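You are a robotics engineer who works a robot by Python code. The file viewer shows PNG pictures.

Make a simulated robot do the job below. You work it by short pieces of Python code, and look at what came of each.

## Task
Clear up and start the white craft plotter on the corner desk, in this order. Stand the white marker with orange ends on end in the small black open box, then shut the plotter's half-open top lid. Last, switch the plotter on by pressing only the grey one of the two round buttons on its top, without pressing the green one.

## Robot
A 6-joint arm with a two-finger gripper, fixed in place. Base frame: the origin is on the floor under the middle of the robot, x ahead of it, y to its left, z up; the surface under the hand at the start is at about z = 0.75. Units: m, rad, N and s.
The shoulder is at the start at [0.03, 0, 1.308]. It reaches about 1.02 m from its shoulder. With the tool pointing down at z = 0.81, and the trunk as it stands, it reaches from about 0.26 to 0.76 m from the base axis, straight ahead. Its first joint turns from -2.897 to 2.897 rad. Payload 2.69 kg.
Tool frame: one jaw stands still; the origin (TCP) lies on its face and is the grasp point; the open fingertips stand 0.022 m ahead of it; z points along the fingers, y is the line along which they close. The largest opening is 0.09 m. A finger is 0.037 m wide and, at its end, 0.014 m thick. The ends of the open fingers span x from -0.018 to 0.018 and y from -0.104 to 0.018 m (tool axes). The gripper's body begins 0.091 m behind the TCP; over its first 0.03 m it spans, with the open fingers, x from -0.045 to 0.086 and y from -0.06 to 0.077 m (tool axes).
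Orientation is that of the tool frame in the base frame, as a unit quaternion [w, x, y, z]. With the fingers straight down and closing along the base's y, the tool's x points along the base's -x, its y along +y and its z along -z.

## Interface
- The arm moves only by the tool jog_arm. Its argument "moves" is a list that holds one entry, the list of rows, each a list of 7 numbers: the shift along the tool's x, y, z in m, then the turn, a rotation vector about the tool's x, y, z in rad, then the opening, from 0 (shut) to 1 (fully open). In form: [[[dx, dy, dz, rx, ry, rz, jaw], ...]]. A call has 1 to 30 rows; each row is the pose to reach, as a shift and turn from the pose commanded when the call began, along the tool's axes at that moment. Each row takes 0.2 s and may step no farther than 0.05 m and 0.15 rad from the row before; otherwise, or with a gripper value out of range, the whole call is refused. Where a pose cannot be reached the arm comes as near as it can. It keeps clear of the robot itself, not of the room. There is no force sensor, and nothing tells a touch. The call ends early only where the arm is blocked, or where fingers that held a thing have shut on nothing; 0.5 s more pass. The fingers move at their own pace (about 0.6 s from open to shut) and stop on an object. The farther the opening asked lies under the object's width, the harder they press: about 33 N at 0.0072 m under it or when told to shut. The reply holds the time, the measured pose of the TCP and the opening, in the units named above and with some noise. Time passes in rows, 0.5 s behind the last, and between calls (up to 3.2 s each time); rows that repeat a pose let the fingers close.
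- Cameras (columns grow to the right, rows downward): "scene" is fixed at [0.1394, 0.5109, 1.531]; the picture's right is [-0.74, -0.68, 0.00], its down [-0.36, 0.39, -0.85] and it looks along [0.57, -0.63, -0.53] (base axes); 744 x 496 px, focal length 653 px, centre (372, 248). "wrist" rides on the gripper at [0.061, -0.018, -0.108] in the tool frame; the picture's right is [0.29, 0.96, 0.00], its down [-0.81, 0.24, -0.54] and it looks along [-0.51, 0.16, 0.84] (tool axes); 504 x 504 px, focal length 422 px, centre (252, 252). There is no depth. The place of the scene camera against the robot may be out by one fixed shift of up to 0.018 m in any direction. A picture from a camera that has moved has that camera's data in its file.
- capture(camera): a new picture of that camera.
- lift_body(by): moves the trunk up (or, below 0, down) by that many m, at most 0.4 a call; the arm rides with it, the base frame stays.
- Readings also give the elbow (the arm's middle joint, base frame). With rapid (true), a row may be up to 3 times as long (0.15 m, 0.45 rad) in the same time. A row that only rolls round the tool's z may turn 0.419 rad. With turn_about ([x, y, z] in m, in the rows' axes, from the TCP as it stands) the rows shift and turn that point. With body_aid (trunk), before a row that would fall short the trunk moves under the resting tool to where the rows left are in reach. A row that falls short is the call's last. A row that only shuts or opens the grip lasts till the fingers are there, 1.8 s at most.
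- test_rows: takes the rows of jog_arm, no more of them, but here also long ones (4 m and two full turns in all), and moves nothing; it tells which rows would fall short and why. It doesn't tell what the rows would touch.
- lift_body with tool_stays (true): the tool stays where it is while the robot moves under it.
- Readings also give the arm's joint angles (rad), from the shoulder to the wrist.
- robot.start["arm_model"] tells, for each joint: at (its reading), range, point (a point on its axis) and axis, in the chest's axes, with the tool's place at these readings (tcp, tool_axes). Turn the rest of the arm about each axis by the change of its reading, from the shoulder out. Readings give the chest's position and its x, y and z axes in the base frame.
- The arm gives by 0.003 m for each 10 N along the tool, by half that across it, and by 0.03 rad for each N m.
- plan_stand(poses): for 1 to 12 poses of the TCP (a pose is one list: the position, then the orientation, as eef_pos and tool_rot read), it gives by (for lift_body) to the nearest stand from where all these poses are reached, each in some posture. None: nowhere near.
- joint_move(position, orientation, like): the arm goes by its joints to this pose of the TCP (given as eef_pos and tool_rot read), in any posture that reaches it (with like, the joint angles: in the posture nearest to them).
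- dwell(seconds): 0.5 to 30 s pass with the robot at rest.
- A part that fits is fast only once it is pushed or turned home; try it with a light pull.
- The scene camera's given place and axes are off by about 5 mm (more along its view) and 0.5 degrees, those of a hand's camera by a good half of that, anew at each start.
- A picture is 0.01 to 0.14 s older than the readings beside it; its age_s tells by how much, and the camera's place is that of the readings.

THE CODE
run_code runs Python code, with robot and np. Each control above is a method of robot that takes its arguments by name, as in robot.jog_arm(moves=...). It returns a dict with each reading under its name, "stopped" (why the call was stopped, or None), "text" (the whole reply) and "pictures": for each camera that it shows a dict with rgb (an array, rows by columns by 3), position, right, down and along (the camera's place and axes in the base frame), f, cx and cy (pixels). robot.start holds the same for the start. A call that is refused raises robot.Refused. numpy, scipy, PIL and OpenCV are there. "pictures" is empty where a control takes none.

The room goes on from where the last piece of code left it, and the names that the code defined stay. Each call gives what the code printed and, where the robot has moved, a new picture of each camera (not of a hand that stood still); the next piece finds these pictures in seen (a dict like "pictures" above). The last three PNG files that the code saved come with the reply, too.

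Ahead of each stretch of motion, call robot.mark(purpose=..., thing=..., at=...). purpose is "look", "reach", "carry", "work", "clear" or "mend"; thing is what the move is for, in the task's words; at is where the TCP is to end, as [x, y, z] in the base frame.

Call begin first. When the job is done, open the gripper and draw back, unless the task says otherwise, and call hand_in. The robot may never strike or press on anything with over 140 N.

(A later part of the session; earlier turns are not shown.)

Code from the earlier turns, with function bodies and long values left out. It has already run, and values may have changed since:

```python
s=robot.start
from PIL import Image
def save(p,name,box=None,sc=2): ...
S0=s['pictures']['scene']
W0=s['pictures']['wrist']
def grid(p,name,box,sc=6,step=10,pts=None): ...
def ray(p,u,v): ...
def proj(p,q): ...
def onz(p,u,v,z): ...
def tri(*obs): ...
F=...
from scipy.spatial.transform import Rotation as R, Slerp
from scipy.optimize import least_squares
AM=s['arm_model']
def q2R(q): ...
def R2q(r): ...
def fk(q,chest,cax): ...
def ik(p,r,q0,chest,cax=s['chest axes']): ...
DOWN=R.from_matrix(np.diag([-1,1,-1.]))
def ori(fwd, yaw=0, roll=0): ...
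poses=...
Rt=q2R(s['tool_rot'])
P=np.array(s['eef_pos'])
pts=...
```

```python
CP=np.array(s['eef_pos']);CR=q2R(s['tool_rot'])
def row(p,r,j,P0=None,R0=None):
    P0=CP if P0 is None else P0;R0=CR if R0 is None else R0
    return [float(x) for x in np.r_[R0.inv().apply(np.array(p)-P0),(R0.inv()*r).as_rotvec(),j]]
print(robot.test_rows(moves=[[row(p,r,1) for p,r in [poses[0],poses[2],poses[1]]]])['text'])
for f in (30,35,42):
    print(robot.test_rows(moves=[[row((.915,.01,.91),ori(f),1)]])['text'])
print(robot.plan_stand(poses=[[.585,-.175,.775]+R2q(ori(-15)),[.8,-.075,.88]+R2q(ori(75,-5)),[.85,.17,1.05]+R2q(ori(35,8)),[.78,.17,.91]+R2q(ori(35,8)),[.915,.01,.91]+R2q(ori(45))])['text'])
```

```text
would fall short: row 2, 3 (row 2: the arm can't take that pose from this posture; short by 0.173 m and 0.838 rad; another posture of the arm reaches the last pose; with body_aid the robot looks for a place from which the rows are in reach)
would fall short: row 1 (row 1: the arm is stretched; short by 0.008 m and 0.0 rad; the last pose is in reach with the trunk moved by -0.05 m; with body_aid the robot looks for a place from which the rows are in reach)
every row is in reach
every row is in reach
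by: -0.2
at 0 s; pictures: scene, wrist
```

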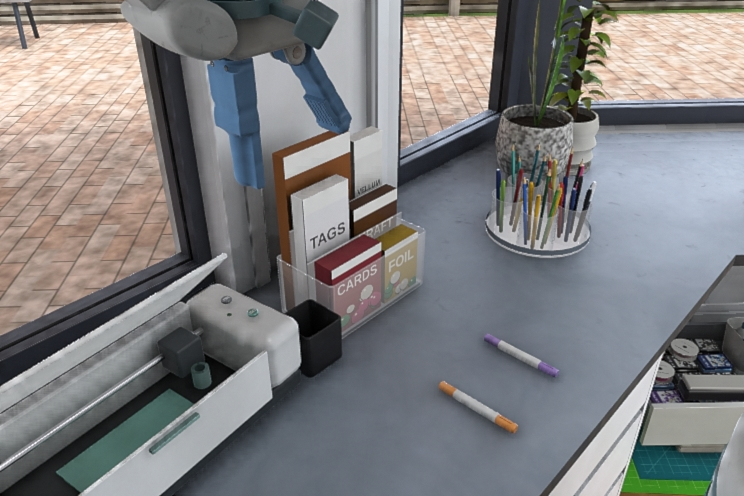

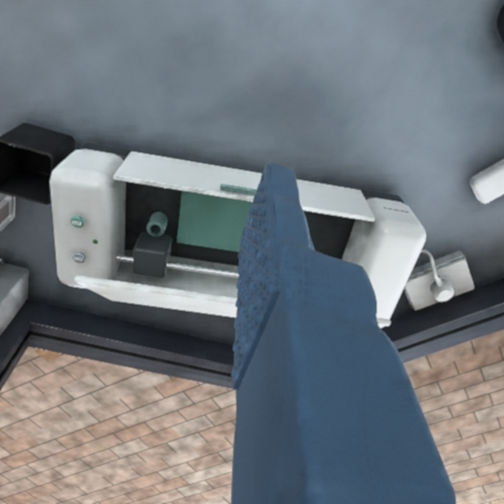

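```python
robot.mark(purpose='reach',thing='white marker with orange ends',at=[0.58,-0.17,0.778])
r=robot.lift_body(by=-0.2);print(r['text'])
c=robot.capture(camera='wrist');W1=c['pictures']['wrist'];print(c['text'])
S1=robot.capture(camera='scene')['pictures']['scene'];r1=c
save(W1,'a.png',None,2.5)
```

```text
clock: 3.0
eef_pos: [0.5639, 0.1863, 1.107]
tool_rot: [-0.001, -0.001, 1.0, -0.001]
finger_gap: 0.09
joint angles: [-0.337, 0.426, 0.0, 1.557, -0.002, 1.157, 0.337]
elbow: [0.2201, 0.0685, 1.4605]
trunk travel left (down, up): [-0.177, 0.363]
chest position: [0.0035, 0.0017, 1.1081]
chest axes: [[1.0, 0.0, -0.0029], [0.0, 1.0, -0.0009], [0.0029, 0.0009, 1.0]]
taken
at 3 s; pictures: scene, wrist, a.png
```

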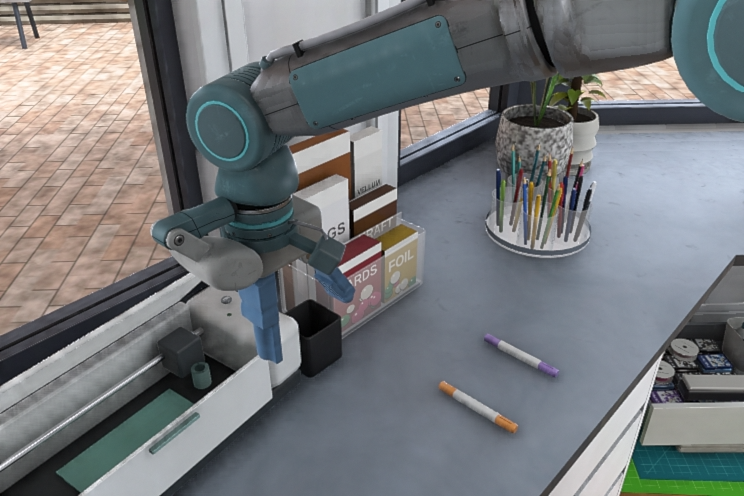

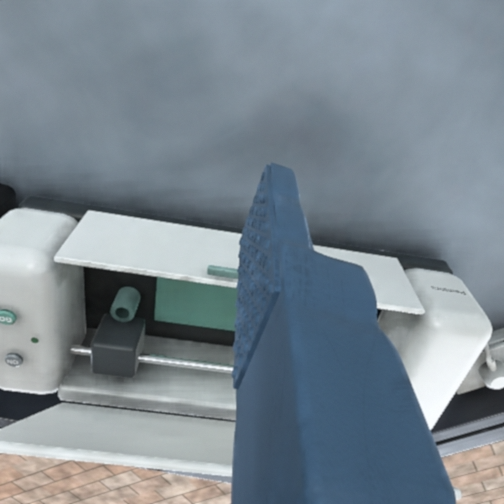

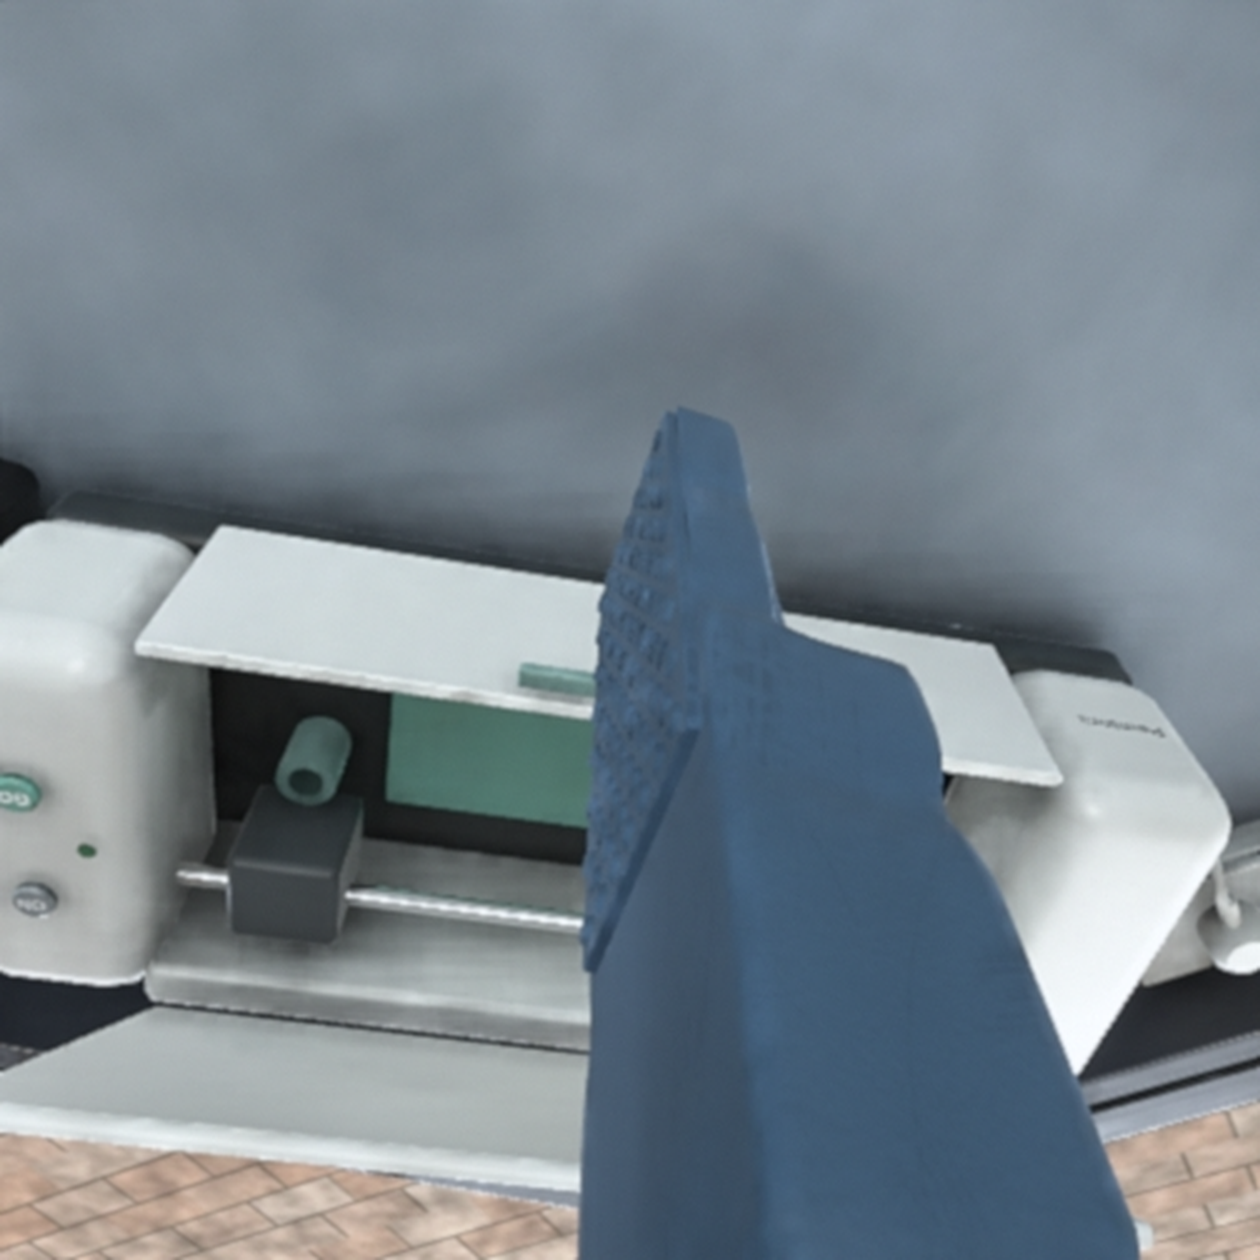

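```python
r1=r
grid(W1,'a.png',(0,190,190,460),5)
grid(W1,'b.png',(190,230,450,350),5)
grid(S1,'c.png',(220,230,370,380),8,pts=[np.array(r['eef_pos'])+q2R(r['tool_rot']).apply(v) for v in [(0,0,0),(0,0,.022),(.018,0,.022),(-.018,0,.022),(.018,.014,.022)]])
print({k:v for k,v in W1.items() if k!='rgb'}); print({k:v for k,v in seen['wrist'].items() if k!='rgb'}); print(c.keys())
```

```text
{'position': array([0.5042, 0.168 , 1.216 ]), 'right': array([-0.2884,  0.9575, -0.0017]), 'down': array([0.8088, 0.2446, 0.5348]), 'along': array([ 0.5125,  0.1528, -0.8449]), 'f': 422.5, 'cx': 252.0, 'cy': 252.0, 'age_s': 0.014}
{'position': array([0.5042, 0.168 , 1.216 ]), 'right': array([-0.2884,  0.9575, -0.0017]), 'down': array([0.8088, 0.2446, 0.5348]), 'along': array([ 0.5125,  0.1528, -0.8449]), 'f': 422.5, 'cx': 252.0, 'cy': 252.0, 'age_s': 0.014}
dict_keys(['stopped', 'text', 'taken', 'pictures'])
at 3 s; pictures: a.png, b.png, c.png
```

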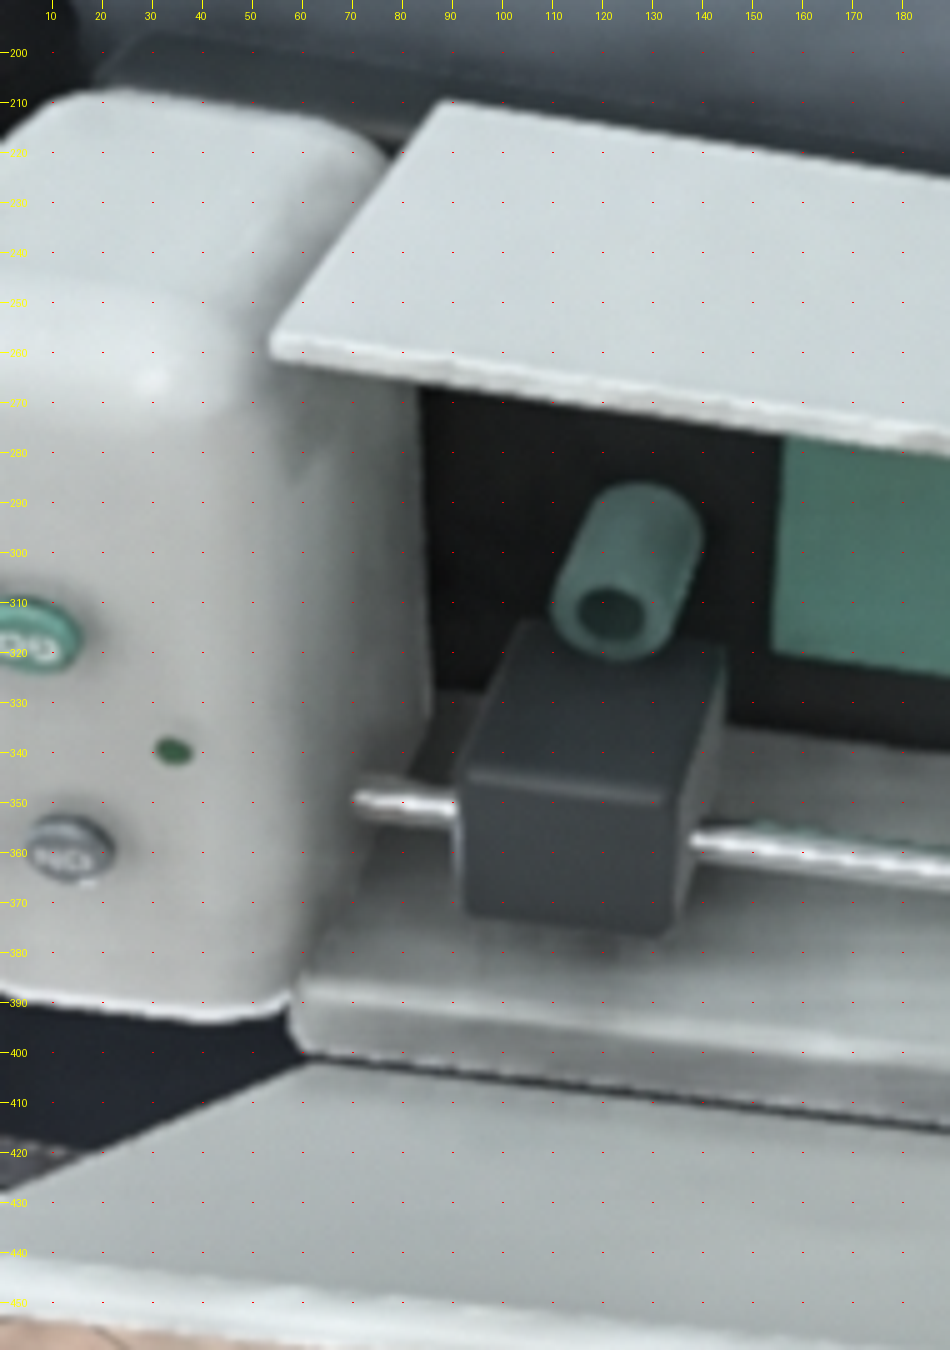

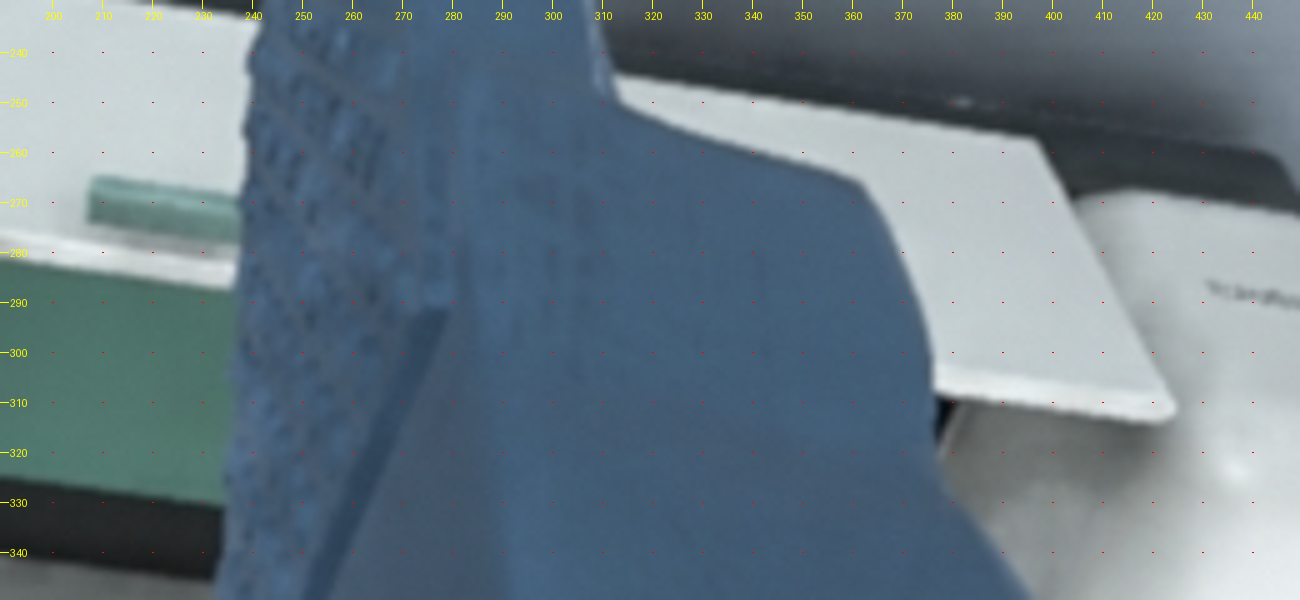

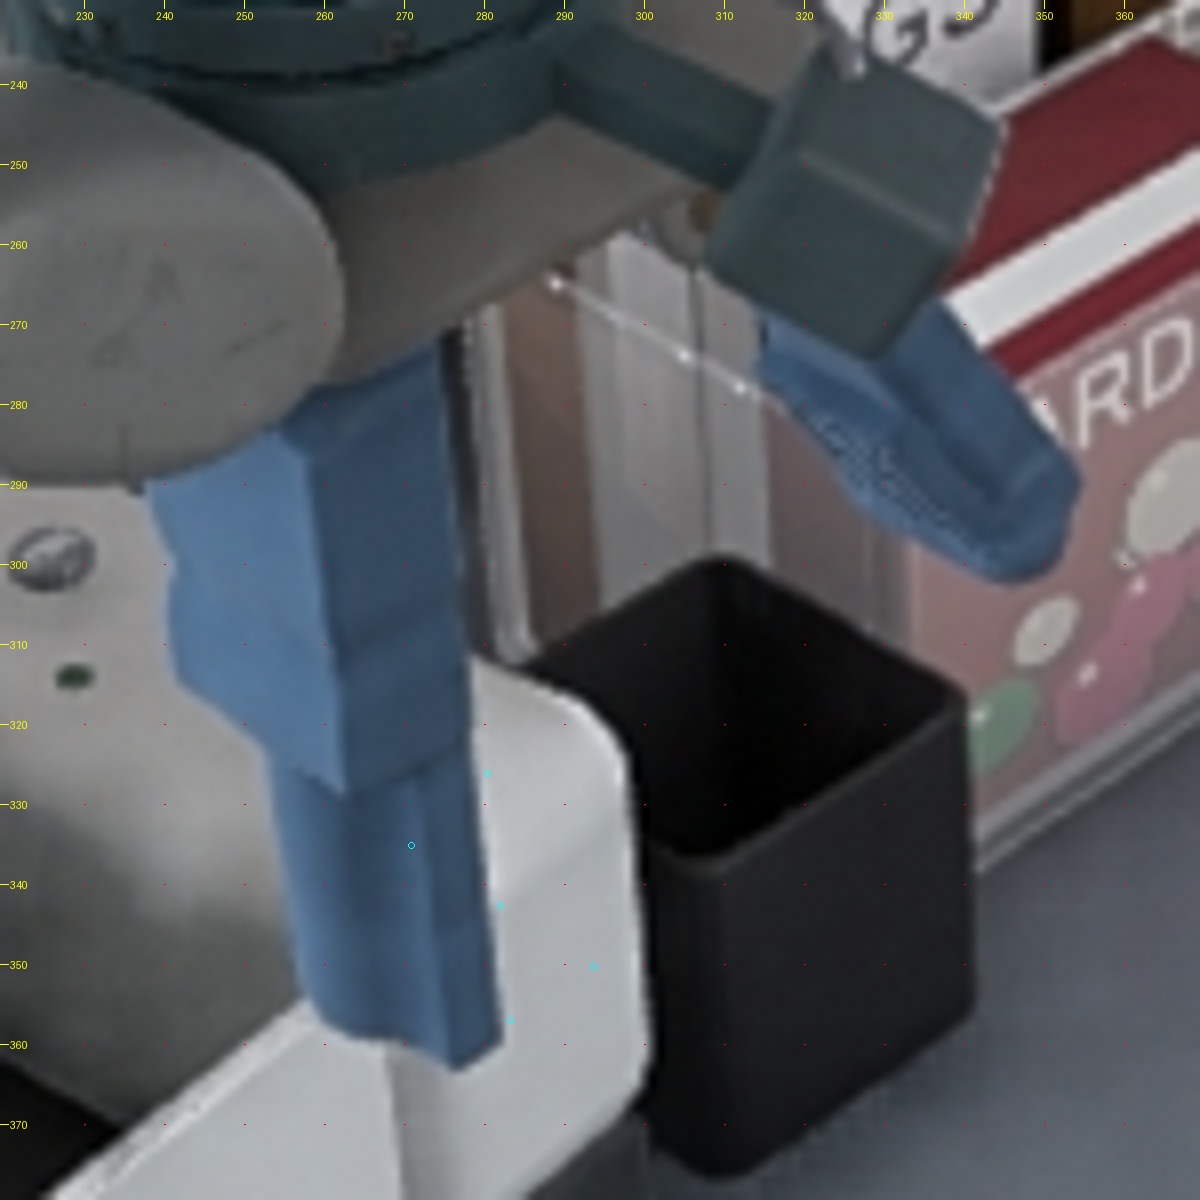

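```python
V={'S0':(S0,'s',s),'S1':(S1,'s',r1),'W0':(W0,'w',s),'W1':(W1,'w',r1)}
OB={k:{'S0':a,'W0':b} for k,(a,b) in F.items() if not k.startswith('box')}
for k,uv in {'grey':(13,360.7),'led':(34.3,339.8),'doortop':(54,258.5),'doorbot':(87.7,209.7),'holder':(121.6,312.4),'mat':(154,319.5),'green':(4.5,318)}.items(): OB[k]['W1']=uv
OB['mat']['S0']=(168.8,388)
OB['doortopL']={'W0':(374,219.5),'W1':(424.5,311.5)};OB['doorbotL']={'W0':(360.7,189.3),'W1':(397,257.5)}
OB['handle']={'S0':(197.5,414),'W0':(220.5,186),'W1':(207.5,268.5)}
OB['carr']={'S0':(198,336),'W0':(135,248.5),'W1':(93.5,344)};OB['carr2']={'S0':(177,352.5),'W0':(164,252.5),'W1':(133,349)}
OB['T_tipin']={'W0':(271,162.5),'S0':(264,186.5),'S1':(282,359.5)}
OB['T_tipout']={'W0':(293,169),'S0':(257,188.5),'S1':(276.5,363)}
OB['T_sh']={'W0':(362,266),'S0':(239.5,136),'S1':(262.5,328.7)}
CAL=np.zeros(12)
def cor(p,kind,cal=None,ex=None):
    cal=CAL if cal is None else cal
    c=cal[:6] if kind=='s' else cal[6:]
    if ex is not None: c=c+ex
    M=np.array([p['right'],p['down'],p['along']]).T
    M2=M@R.from_rotvec(c[3:]).as_matrix()
    q=dict(p);q['position']=p['position']+M@c[:3];q['right'],q['down'],q['along']=M2.T
    return q
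PRI=[]
def ba(verbose=True):
    global CAL,PT,VC
    names=list(OB);wv=[k for k in V if V[k][1]=='w']
    x0=[np.zeros(12+6*len(wv))]
    for n in names:
        x0.append(np.array([.015,.005,.0]) if n.startswith('T_') else tri(*[(V[v][0],*uv) for v,uv in OB[n].items()])[0])
    x0=np.concatenate(x0);n0=12+6*len(wv)
    def cams(x): return {k:cor(V[k][0],V[k][1],x[:12],x[12+6*wv.index(k):18+6*wv.index(k)] if k in wv else None) for k in V}
    def f(x):
        C=cams(x);o=[];pt={n:x[n0+3*i:n0+3*i+3] for i,n in enumerate(names)}
        for n in names:
            for v,uv in OB[n].items():
                q=pt[n]
                if n.startswith('T_'): q=np.array(V[v][2]['eef_pos'])+q2R(V[v][2]['tool_rot']).apply(q)
                o+=list((proj(C[v],q)-uv)/.7)
        o+=list(x[:12]/np.r_[[.01]*3,[.007]*3,[.0025]*3,[.004]*3])
        o+=list(x[12:n0]/np.tile([.0006]*3+[.0012]*3,len(wv)))
        o.append((pt['T_tipin'][2]-.0215)/.001);o.append((pt['T_tipin'][0]-.017)/.002)
        for g in PRI:o.append(g(pt))
        return np.array(o)
    o=least_squares(f,x0,loss='soft_l1',f_scale=2,x_scale=.01)
    CAL=o.x[:12];PT={n:o.x[n0+3*i:n0+3*i+3] for i,n in enumerate(names)};VC=cams(o.x)
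    sd=np.sqrt(np.diag(np.linalg.inv(o.jac.T@o.jac)))
    if verbose:
        print('cal',CAL,'rms',np.sqrt(np.mean(o.fun**2)),'max',abs(o.fun).max())
        for i,n in enumerate(names):print(n,PT[n],sd[n0+3*i:n0+3*i+3])
ba()
Sc=VC['S0']
print(onz(Sc,440.5,384,.758),onz(Sc,515,429,.758))
for k in F:
    if k.startswith('box'): print(k,tri((Sc,*F[k][0]),(VC['W0'],*F[k][1])))
```

```text
cal [ 0.0085 -0.0078 -0.0021  0.0013  0.0018  0.0077  0.0007 -0.0002 -0.0014
  0.0018  0.0004 -0.001 ] rms 0.3735234985335895 max 1.218239711152153
grey [0.8975 0.0243 0.901 ] [0.0044 0.0036 0.0041]
green [0.8386 0.0164 0.9006] [0.004  0.0036 0.004 ]
led [0.8654 0.0432 0.8961] [0.0041 0.0035 0.004 ]
lidcorner [0.8225 0.0622 1.0357] [0.0038 0.0033 0.0035]
doortop [0.7638 0.0543 0.8862] [0.0034 0.0033 0.0039]
doorbot [0.7616 0.0536 0.7891] [0.0034 0.0035 0.0045]
holder [0.8544 0.1171 0.8401] [0.0039 0.0033 0.0041]
mat [0.8989 0.1531 0.7925] [0.0042 0.0034 0.0045]
doortopL [0.719  0.4149 0.8895] [0.0036 0.0043 0.0052]
doorbotL [0.7164 0.4146 0.7932] [0.0042 0.0049 0.0079]
handle [0.7385 0.1951 0.8784] [0.0027 0.003  0.0029]
carr [0.8727 0.0988 0.8795] [0.0041 0.0033 0.0041]
carr2 [0.8684 0.1413 0.8778] [0.0038 0.0032 0.0036]
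T_tipin [0.0162 0.0031 0.0217] [0.0016 0.0026 0.001 ]
T_tipout [0.0163 0.0106 0.0211] [0.0017 0.0026 0.0012]
T_sh [ 0.0169  0.0225 -0.0308] [0.0017 0.0026 0.0012]
[ 0.599  -0.1763  0.758 ] [ 0.4522 -0.1742  0.758 ]
boxfrontleft_top (array([ 0.778 , -0.0425,  0.8421]), [0.0004, 0.0004])
boxFL_bot (array([ 0.7781, -0.0419,  0.7559]), [0.0014, 0.0014])
boxFR_bot (array([ 0.7775, -0.1184,  0.7559]), [0.0004, 0.0004])
at 3 s; pictures: none, as the robot has not moved
```

```python
CP=np.array([0.5636,0.1864,1.1068]);CR=q2R([-0.001,-0.0005,1,-0.001]);CJ=1.0
def ease(n,a=.3):
    t=np.linspace(0,1,2001);v=np.minimum(1,np.minimum(t,1-t)/a);v=np.sin(v*np.pi/2);c=np.cumsum(v);c/=c[-1]
    return np.interp(np.arange(1,n+1)/n,t,c)
def line(p,r,j,n,start=None):
    p0,r0,j0=start or (CP,CR,CJ);sl=Slerp([0,1],R.concatenate([r0,r]))
    return [(p0+(np.array(p)-p0)*u,sl(min(u,1)),j0+(j-j0)*u) for u in ease(n)]
def go(path,**kw):
    global CP,CR,CJ,last
    last=robot.jog_arm(moves=[[row(*x) for x in path]],**kw)
    CP,CR,CJ=np.array(path[-1][0]),path[-1][1],path[-1][2]
    print(last['text']);print('stopped',last['stopped'],'err',np.array(last['eef_pos'])-CP,(q2R(last['tool_rot'])*CR.inv()).as_rotvec())
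    return last
def test(path): print(robot.test_rows(moves=[[row(*x) for x in path]])['text'])
RG=ori(-15,-1)
G=np.array([.573,-.161,.778])
path=line(G-RG.apply([0,0,.12]),RG,.45,13)
print(max(np.linalg.norm(a[0]-b[0]) for a,b in zip(path,path[1:])))
r2=go(path)
W2=robot.capture(camera='wrist')['pictures']['wrist'];S2=robot.capture(camera='scene')['pictures']['scene']
save(W2,'a.png',None,2.5)
```

```text
0.04032259823191392
clock: 6.9
eef_pos: [0.6037, -0.1622, 0.8956]
tool_rot: [-0.128, 0.007, 0.992, 0.003]
finger_gap: 0.0406
joint angles: [0.253, 0.874, 0.0, 1.388, -0.063, 1.126, -0.206]
elbow: [0.3582, -0.0855, 1.3395]
joints allow a turn about the tool's z of: [3.142, -2.793]
trunk travel left (down, up): [-0.177, 0.363]
chest position: [0.0036, -0.0009, 1.1072]
chest axes: [[1.0, 0.0, -0.0036], [0.0, 1.0, 0.0008], [0.0036, -0.0008, 1.0]]
stopped None err [-0.0004 -0.0007  0.0017] [ 0.0041 -0.0052  0.0028]
at 7 s; pictures: scene, wrist, a.png
```

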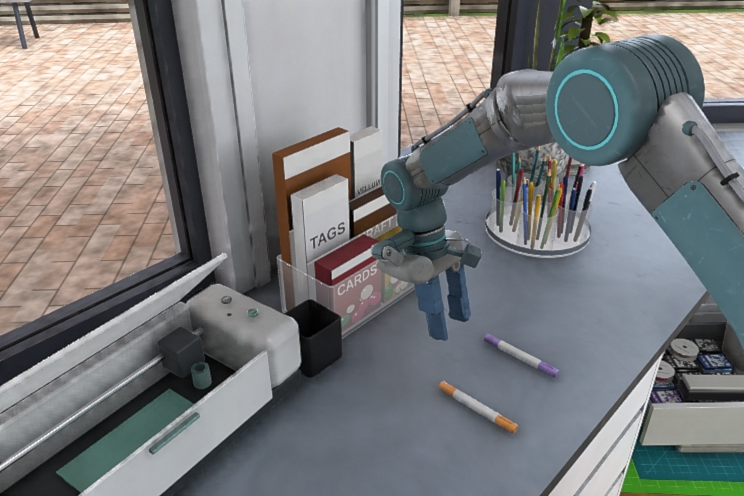

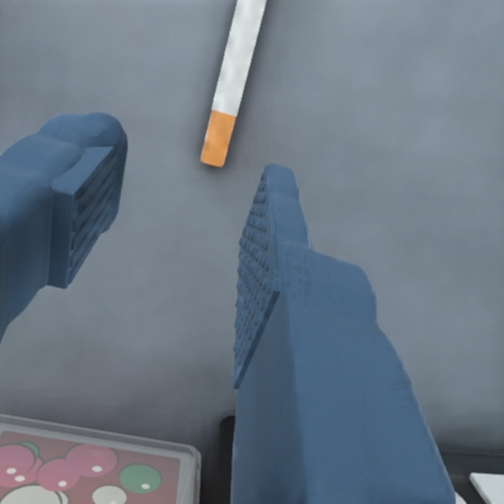

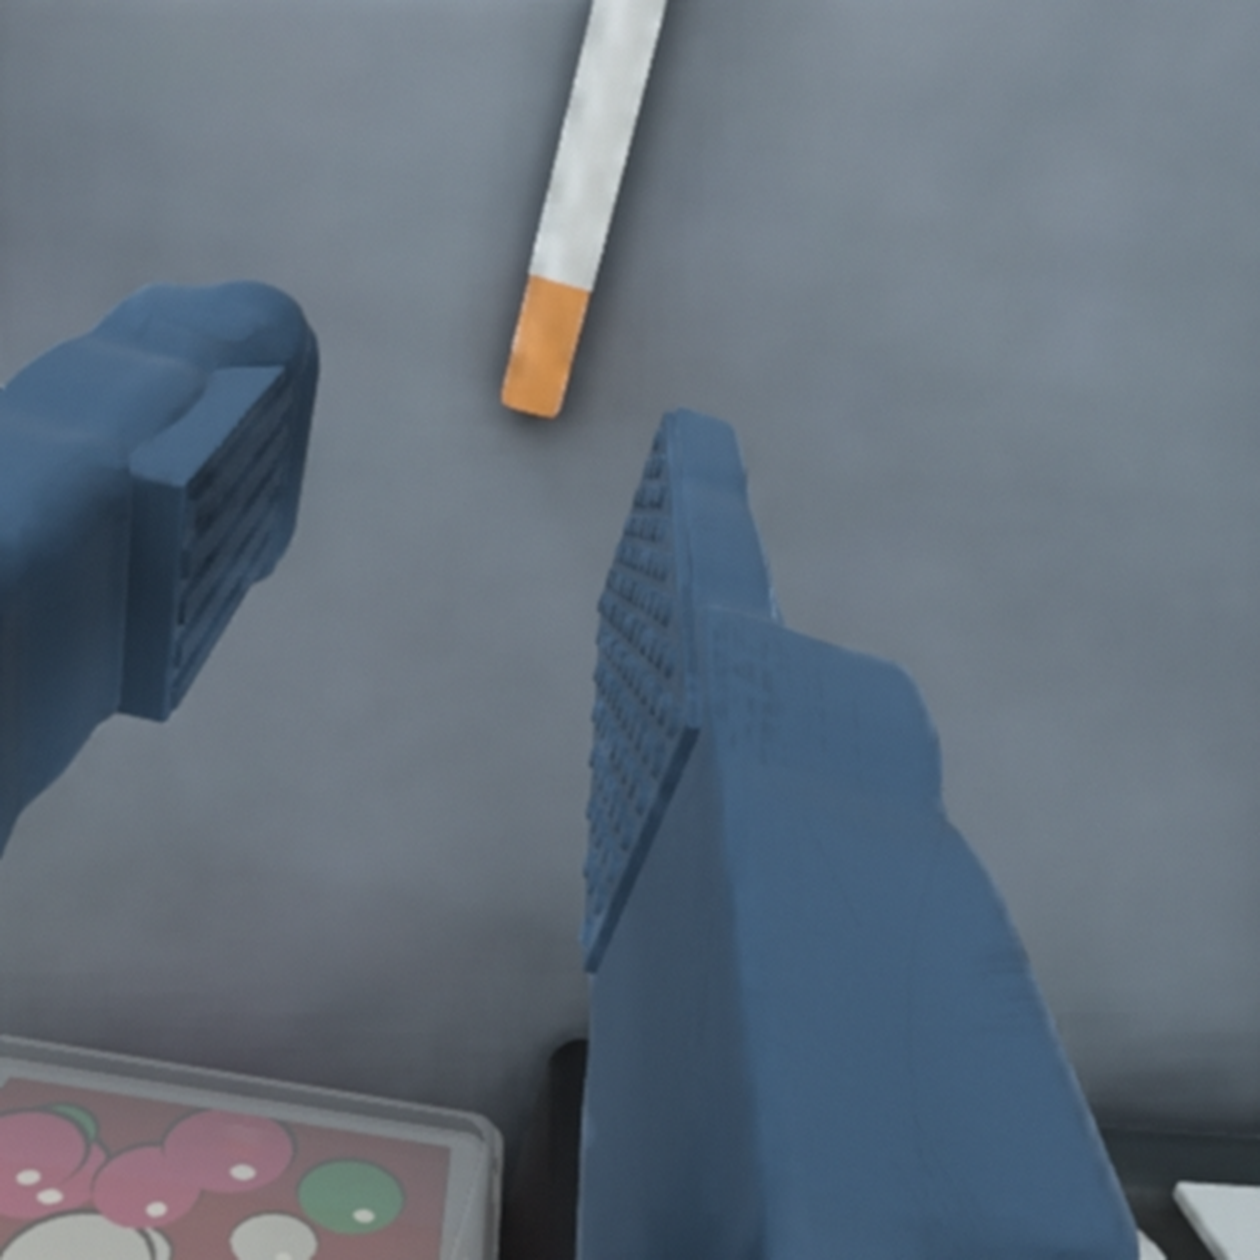

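```python
grid(W2,'a.png',(20,0,300,300),4)
grid(S2,'b.png',(400,260,530,440),7)
im=Image.new('RGB',(1400,1000))
grid(W2,'t1.png',(0,400,250,504),5);grid(W2,'t2.png',(430,430,504,504),6);grid(S0,'t3.png',(325,280,395,345),7)
im.paste(Image.open('t1.png'),(0,0));im.paste(Image.open('t2.png'),(0,530));im.paste(Image.open('t3.png'),(500,530))
import os
for t in ('t1','t2','t3'):os.remove(t+'.png')
im.save('c.png')
```

```text
at 7 s; pictures: a.png, b.png, c.png
```

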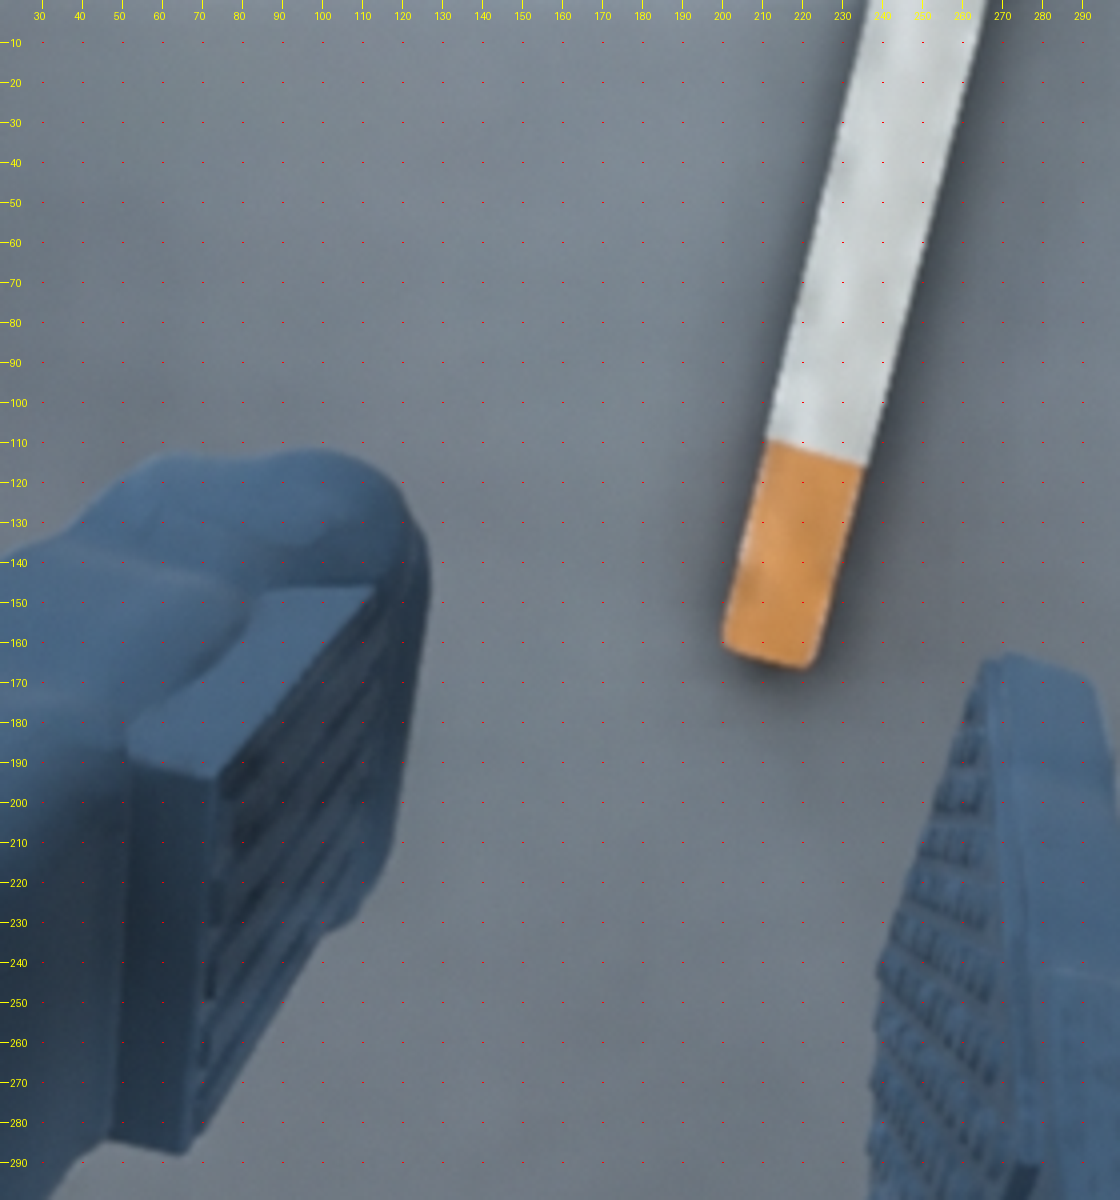

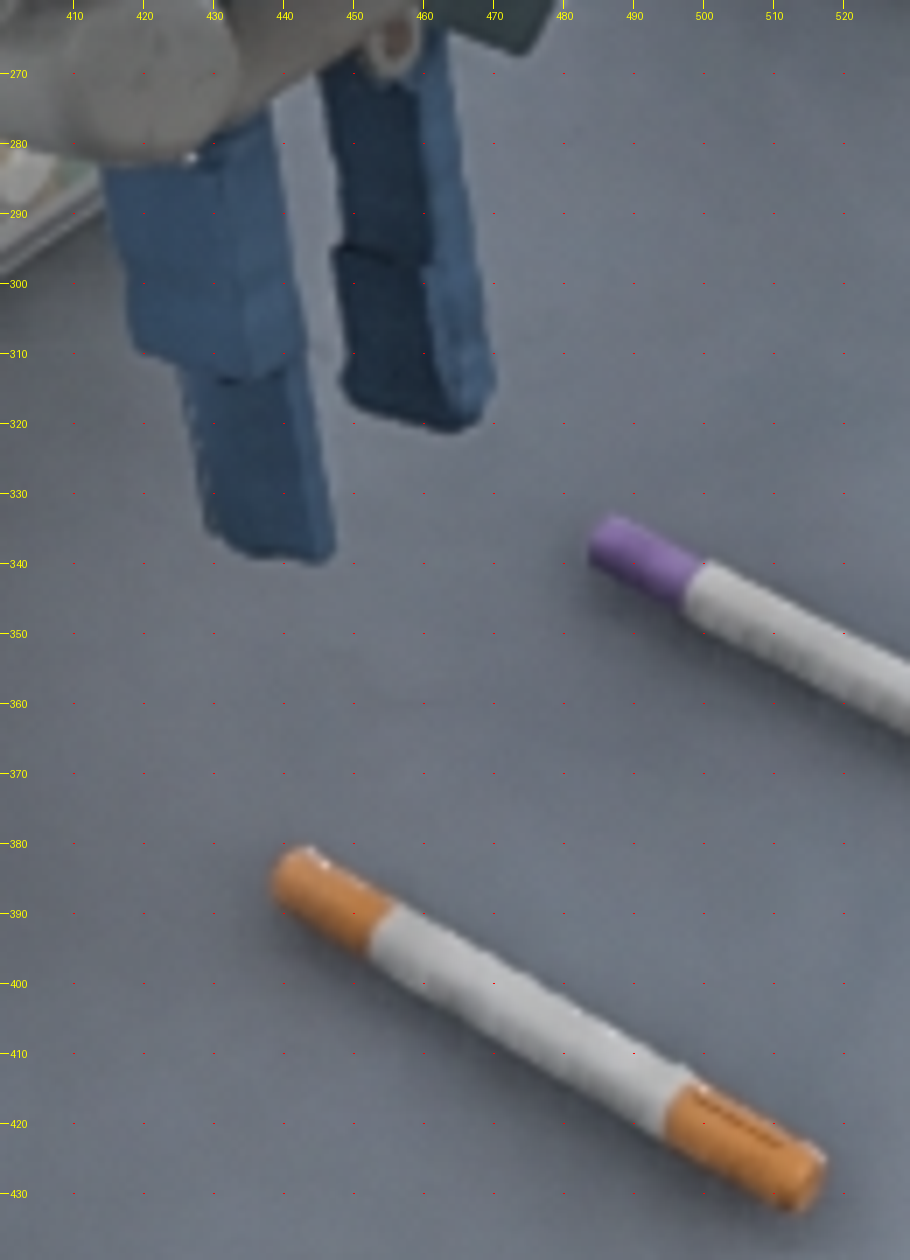

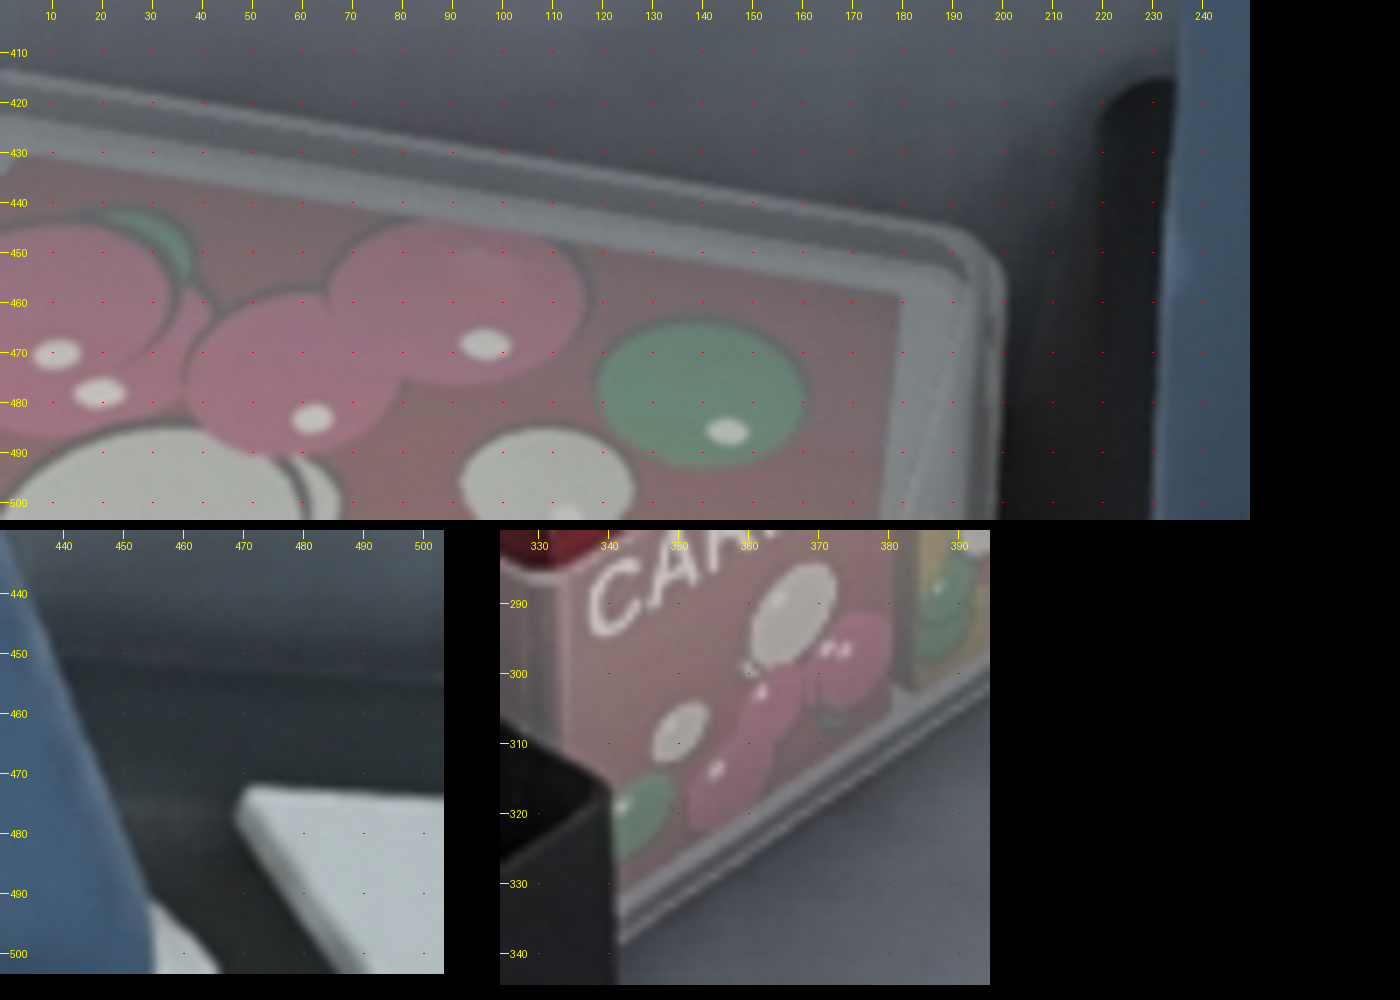

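```python
V['W2']=(W2,'w',r2);V['S2']=(S2,'s',r2)
OB['doorbot']['W2']=(470.5,472)
OB['d1']={'S0':(342,319),'W2':(145,486)};OB['d2']={'S0':(355.4,313.6),'W2':(96.7,468.5)};OB['d3']={'S0':(361.8,302.6),'W2':(62,483.3)}
OB['d4']={'S0':(371.2,296.5),'W2':(19.5,478.2)}
OB['mk_end']={'S0':(440.7,383.9),'W2':(211,163.3)};OB['mk_band']={'S0':(455,392.8),'W2':(223.5,112.5)}
OB['T_tipin']['S2']=(447.3,338);OB['T_tipout']['S2']=(444,340);OB['T_sh']['S2']=(434.5,314)
ba()
Sc=VC['S0'];Wc=VC['W2'];z=PT['mk_band'][2]
print(onz(Wc,251,0,z),onz(Wc,223.5,112.5,z),onz(Wc,211,163.3,z),onz(Sc,514.5,428.5,z))
print('dia',np.linalg.norm(onz(Wc,211,109,z)-onz(Wc,236,116,z)))
print('org bottom',onz(Wc,100,430,.75),onz(Wc,180,443,.75),onz(Sc,342,338.7,.75),onz(Sc,370,319,.75))
def totool(q,r): return q2R(r['tool_rot']).inv().apply(np.array(q)-r['eef_pos'])
for a,b in [((460.5,297.5),(73,194)),((447,295.5),(66,288)),((463,321),(124,130)),((450,317.5),(115,215)),((470,314),(60,114))]:
    q,e=tri((Sc,*a),(Wc,*b));print(totool(q,r2),e)
```

```text
cal [ 0.0101 -0.0082 -0.0007  0.0007 -0.0013  0.0067  0.0007 -0.0003 -0.0007
  0.0012  0.002  -0.003 ] rms 0.34647959832508424 max 1.2371268763096819
grey [0.898  0.0258 0.9009] [0.0039 0.0033 0.0036]
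green [0.8392 0.0177 0.9005] [0.0035 0.0033 0.0035]
led [0.8659 0.0446 0.8961] [0.0037 0.0032 0.0035]
lidcorner [0.8228 0.0634 1.0357] [0.0034 0.0031 0.0031]
doortop [0.7643 0.0555 0.8863] [0.003  0.003  0.0034]
doorbot [0.7613 0.0553 0.791 ] [0.002  0.0028 0.0018]
holder [0.8547 0.1184 0.8402] [0.0034 0.003  0.0036]
mat [0.8991 0.1545 0.7925] [0.0038 0.003  0.004 ]
doortopL [0.7188 0.4156 0.8893] [0.0035 0.0041 0.005 ]
doorbotL [0.7162 0.4154 0.7931] [0.0041 0.0048 0.0077]
handle [0.7386 0.196  0.8786] [0.0024 0.0028 0.0026]
carr [0.873  0.1001 0.8795] [0.0037 0.003  0.0037]
carr2 [0.8686 0.1426 0.8778] [0.0034 0.0029 0.0033]
T_tipin [0.0161 0.0033 0.0218] [0.0016 0.0025 0.001 ]
T_tipout [0.0162 0.0107 0.0213] [0.0016 0.0025 0.0012]
T_sh [ 0.0169  0.0225 -0.0306] [0.0016 0.0026 0.0011]
d1 [ 0.8256 -0.1678  0.7831] [0.0027 0.0028 0.0025]
d2 [ 0.8248 -0.2031  0.7754] [0.0029 0.0028 0.0028]
d3 [ 0.825  -0.2215  0.7909] [0.003  0.0029 0.0028]
d4 [ 0.8254 -0.2481  0.7912] [0.0033 0.003  0.0031]
mk_end [ 0.6011 -0.1764  0.7569] [0.0017 0.0027 0.0023]
mk_band [ 0.5709 -0.1764  0.7561] [0.0017 0.0026 0.0022]
[ 0.5105 -0.1766  0.7561] [ 0.5709 -0.1765  0.7561] [ 0.6012 -0.1764  0.7561] [ 0.4557 -0.1756  0.7561]
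dia 0.015029590078963274
org bottom [ 0.8149 -0.209   0.75  ] [ 0.8148 -0.1482  0.75  ] [ 0.8143 -0.1549  0.75  ] [ 0.8153 -0.2334  0.75  ]
[ 0.0149 -0.0438 -0.0265] [0.0006, 0.0006]
[-0.0127 -0.0439 -0.0245] [0.0007, 0.0007]
[ 0.0148 -0.0432  0.016 ] [0.0009, 0.0009]
[-0.013  -0.0428  0.0156] [0.0005, 0.0005]
[ 0.0162 -0.0604  0.0116] [0.0004, 0.0004]
at 7 s; pictures: none, as the robot has not moved
```

```python
def tcam(v):
    p=VC[v];r=V[v][2];Ri=q2R(r['tool_rot']).inv();q=dict(p)
    q['position']=Ri.apply(p['position']-r['eef_pos'])
    for k in('right','down','along'):q[k]=Ri.apply(p[k])
    return q
TC={v:tcam(v) for v in V}
print('pivot',tri((TC['S0'],296.5,51.5),(TC['S1'],307.5,256.5),(TC['S2'],456,265.5)))
def onx(p,u,v,x,ax=0):
    o,d=ray(p,u,v);return o+d*(x-o[ax])/d[ax]
print(onx(TC['S0'],296.5,51.5,.02),onx(TC['S2'],456,265.5,.02))
print('open jaw side outline x=.015')
for uv in [(324,100),(336,124),(339,133),(347,130),(351,118),(311,48)]:print(uv,onx(TC['S0'],*uv,.015))
print('far side x=-.015')
for uv in [(302.5,96.5),(315.5,118),(316,122),(319,126)]:print(uv,onx(TC['S0'],*uv,-.015))
print('wrist')
for uv in [(73,194),(113,146),(85,147),(52,188),(124,130),(118,119),(100,112),(60,114),(36,133)]:print(uv,onx(TC['W2'],*uv,.015))
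for uv in [(66,288),(100,233),(108,229),(117,213)]:print(uv,onx(TC['W2'],*uv,-.015),onx(TC['W2'],*uv,-.011))
print('fixed pad')
for uv in [(265,165),(271,163),(272,291),(279,291)]:print(uv,onx(TC['W2'],*uv,.016))
for uv in [(233,388),(238,245),(238,260)]:print(uv,onx(TC['W2'],*uv,-.016))
for uv in [(460.5,297.5),(462,315),(464,321),(467,320),(470,314)]:print(uv,onx(TC['S2'],*uv,.015))
a=W2['rgb'].astype(float);q=dict(W2);q['rgb']=np.clip((a-25)*2.2,0,255).astype('uint8')
grid(q,'a.png',(20,100,320,320),5)
```

```text
pivot (array([ 0.0203, -0.0395, -0.0856]), [0.0012, 0.0013, 0.0005])
[ 0.02   -0.0413 -0.0854] [ 0.02   -0.04   -0.0849]
open jaw side outline x=.015
(324, 100) [ 0.015  -0.0741 -0.0346]
(336, 124) [ 0.015  -0.0879 -0.0078]
(339, 133) [ 0.015  -0.0914  0.0021]
(347, 130) [ 0.015  -0.1022  0.0024]
(351, 118) [ 0.015  -0.108  -0.0079]
(311, 48) [ 0.015  -0.0621 -0.0831]
far side x=-.015
(302.5, 96.5) [-0.015  -0.0753 -0.0308]
(315.5, 118) [-0.015  -0.0899 -0.0057]
(316, 122) [-0.015  -0.0903 -0.0015]
(319, 126) [-0.015  -0.0939  0.0036]
wrist
(73, 194) [ 0.015  -0.0432 -0.0277]
(113, 146) [ 0.015  -0.0434  0.0033]
(85, 147) [ 0.015  -0.049  -0.0024]
(52, 188) [ 0.015  -0.0476 -0.0275]
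(124, 130) [ 0.015  -0.044   0.0176]
(118, 119) [ 0.015  -0.0479  0.0255]
(100, 112) [ 0.015  -0.054   0.0271]
(60, 114) [ 0.015  -0.062   0.0155]
(36, 133) [ 0.015  -0.0613 -0.0023]
(66, 288) [-0.015  -0.0444 -0.023 ] [-0.011  -0.043  -0.0275]
(100, 233) [-0.015  -0.0443  0.0053] [-0.011  -0.0429 -0.0006]
(108, 229) [-0.015  -0.0427  0.0087] [-0.011  -0.0415  0.0025]
(117, 213) [-0.015  -0.0429  0.0198] [-0.011  -0.0416  0.0131]
fixed pad
(265, 165) [0.016  0.0003 0.0201]
(271, 163) [0.016  0.0024 0.0236]
(272, 291) [ 0.016  -0.0002 -0.0459]
(279, 291) [ 0.016   0.0012 -0.0453]
(233, 388) [-0.016   0.001  -0.0428]
(238, 245) [-0.016   0.0004  0.0211]
(238, 260) [-0.016   0.0007  0.0114]
(460.5, 297.5) [ 0.015  -0.0445 -0.026 ]
(462, 315) [ 0.015  -0.0415  0.0041]
(464, 321) [ 0.015  -0.0441  0.0163]
(467, 320) [ 0.015  -0.0517  0.0185]
(470, 314) [ 0.015  -0.0612  0.0123]
at 7 s; pictures: a.png
```

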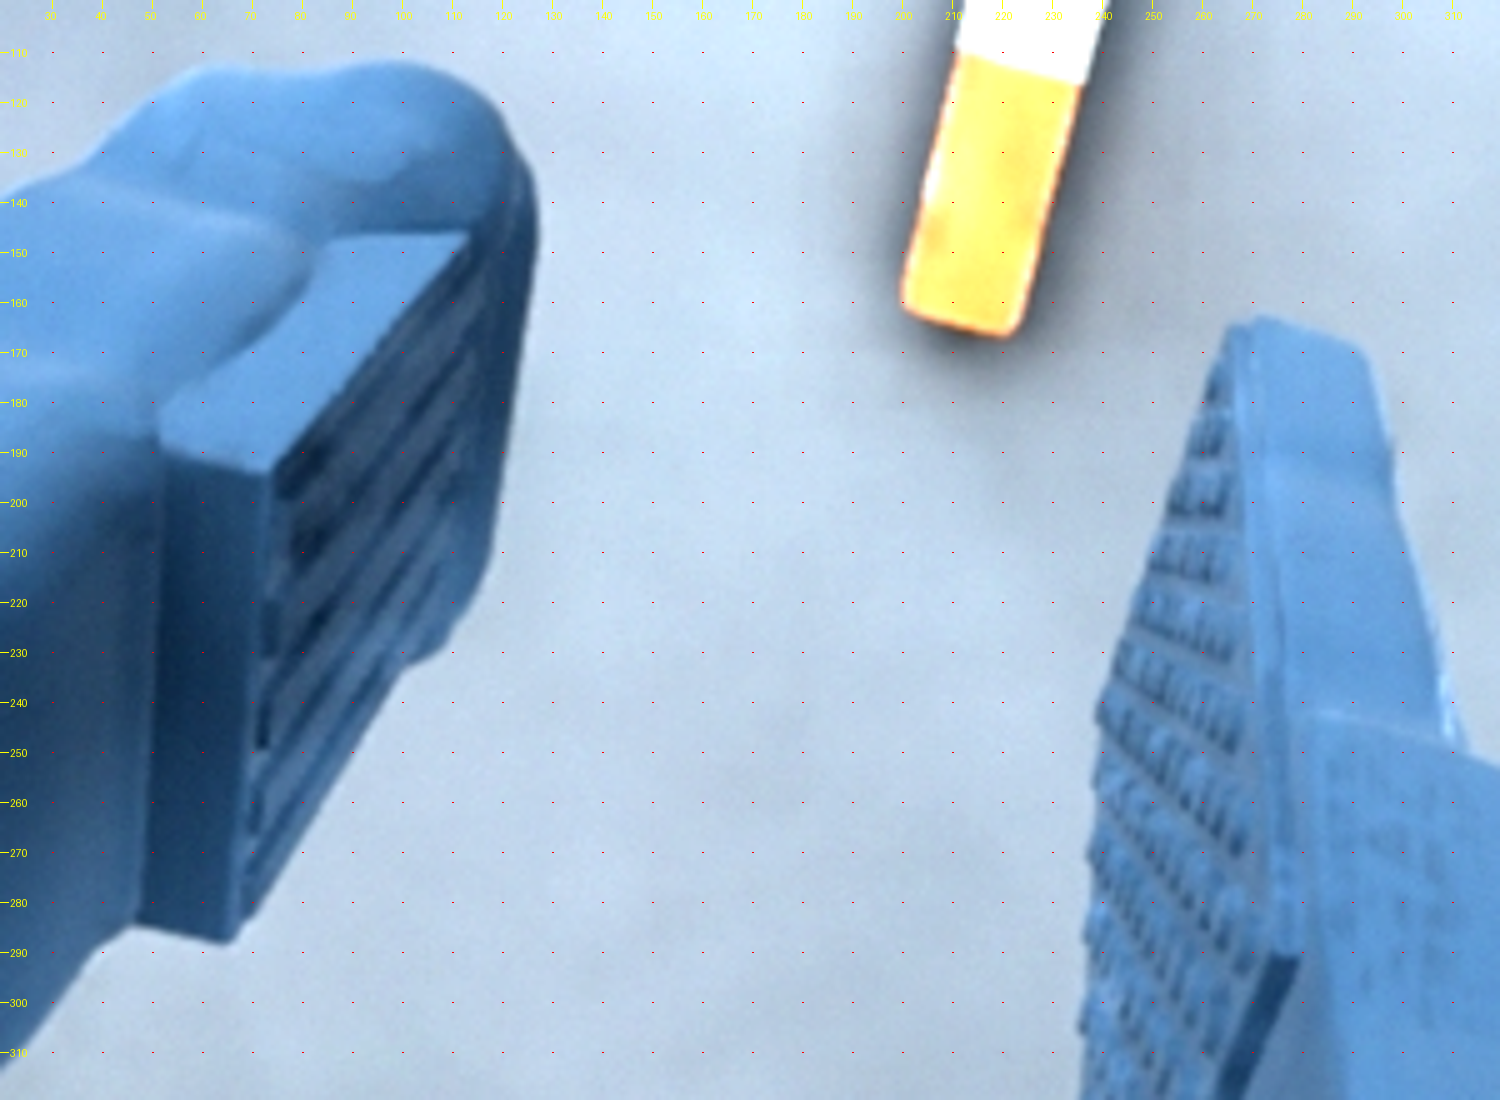

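```python
RG=ori(0,-0.2)
G=np.array([.577,-.1648,.7715])
robot.mark(purpose='reach',thing='white marker with orange ends',at=G.tolist())
r3=go(line(G,RG,.36,8))
W3=robot.capture(camera='wrist')['pictures']['wrist'];S3=robot.capture(camera='scene')['pictures']['scene']
grid(W3,'a.png',(80,0,360,320),4);grid(S3,'b.png',(400,320,540,450),7)
```

```text
clock: 8.7
eef_pos: [0.5764, -0.164, 0.7725]
tool_rot: [-0.003, 0.003, 1.0, 0.001]
finger_gap: 0.0337
joint angles: [0.293, 0.93, 0.0, 1.696, 0.002, 0.515, -0.29]
elbow: [0.3648, -0.1003, 1.3179]
joints allow a turn about the tool's z of: [3.316, -2.618]
trunk travel left (down, up): [-0.177, 0.363]
chest position: [0.0035, -0.0011, 1.1072]
chest axes: [[1.0, 0.0, -0.0035], [0.0, 1.0, 0.001], [0.0035, -0.001, 1.0]]
stopped None err [-0.0006  0.0008  0.001 ] [ 0.002   0.006  -0.0025]
at 9 s; pictures: scene, wrist, a.png, b.png
```

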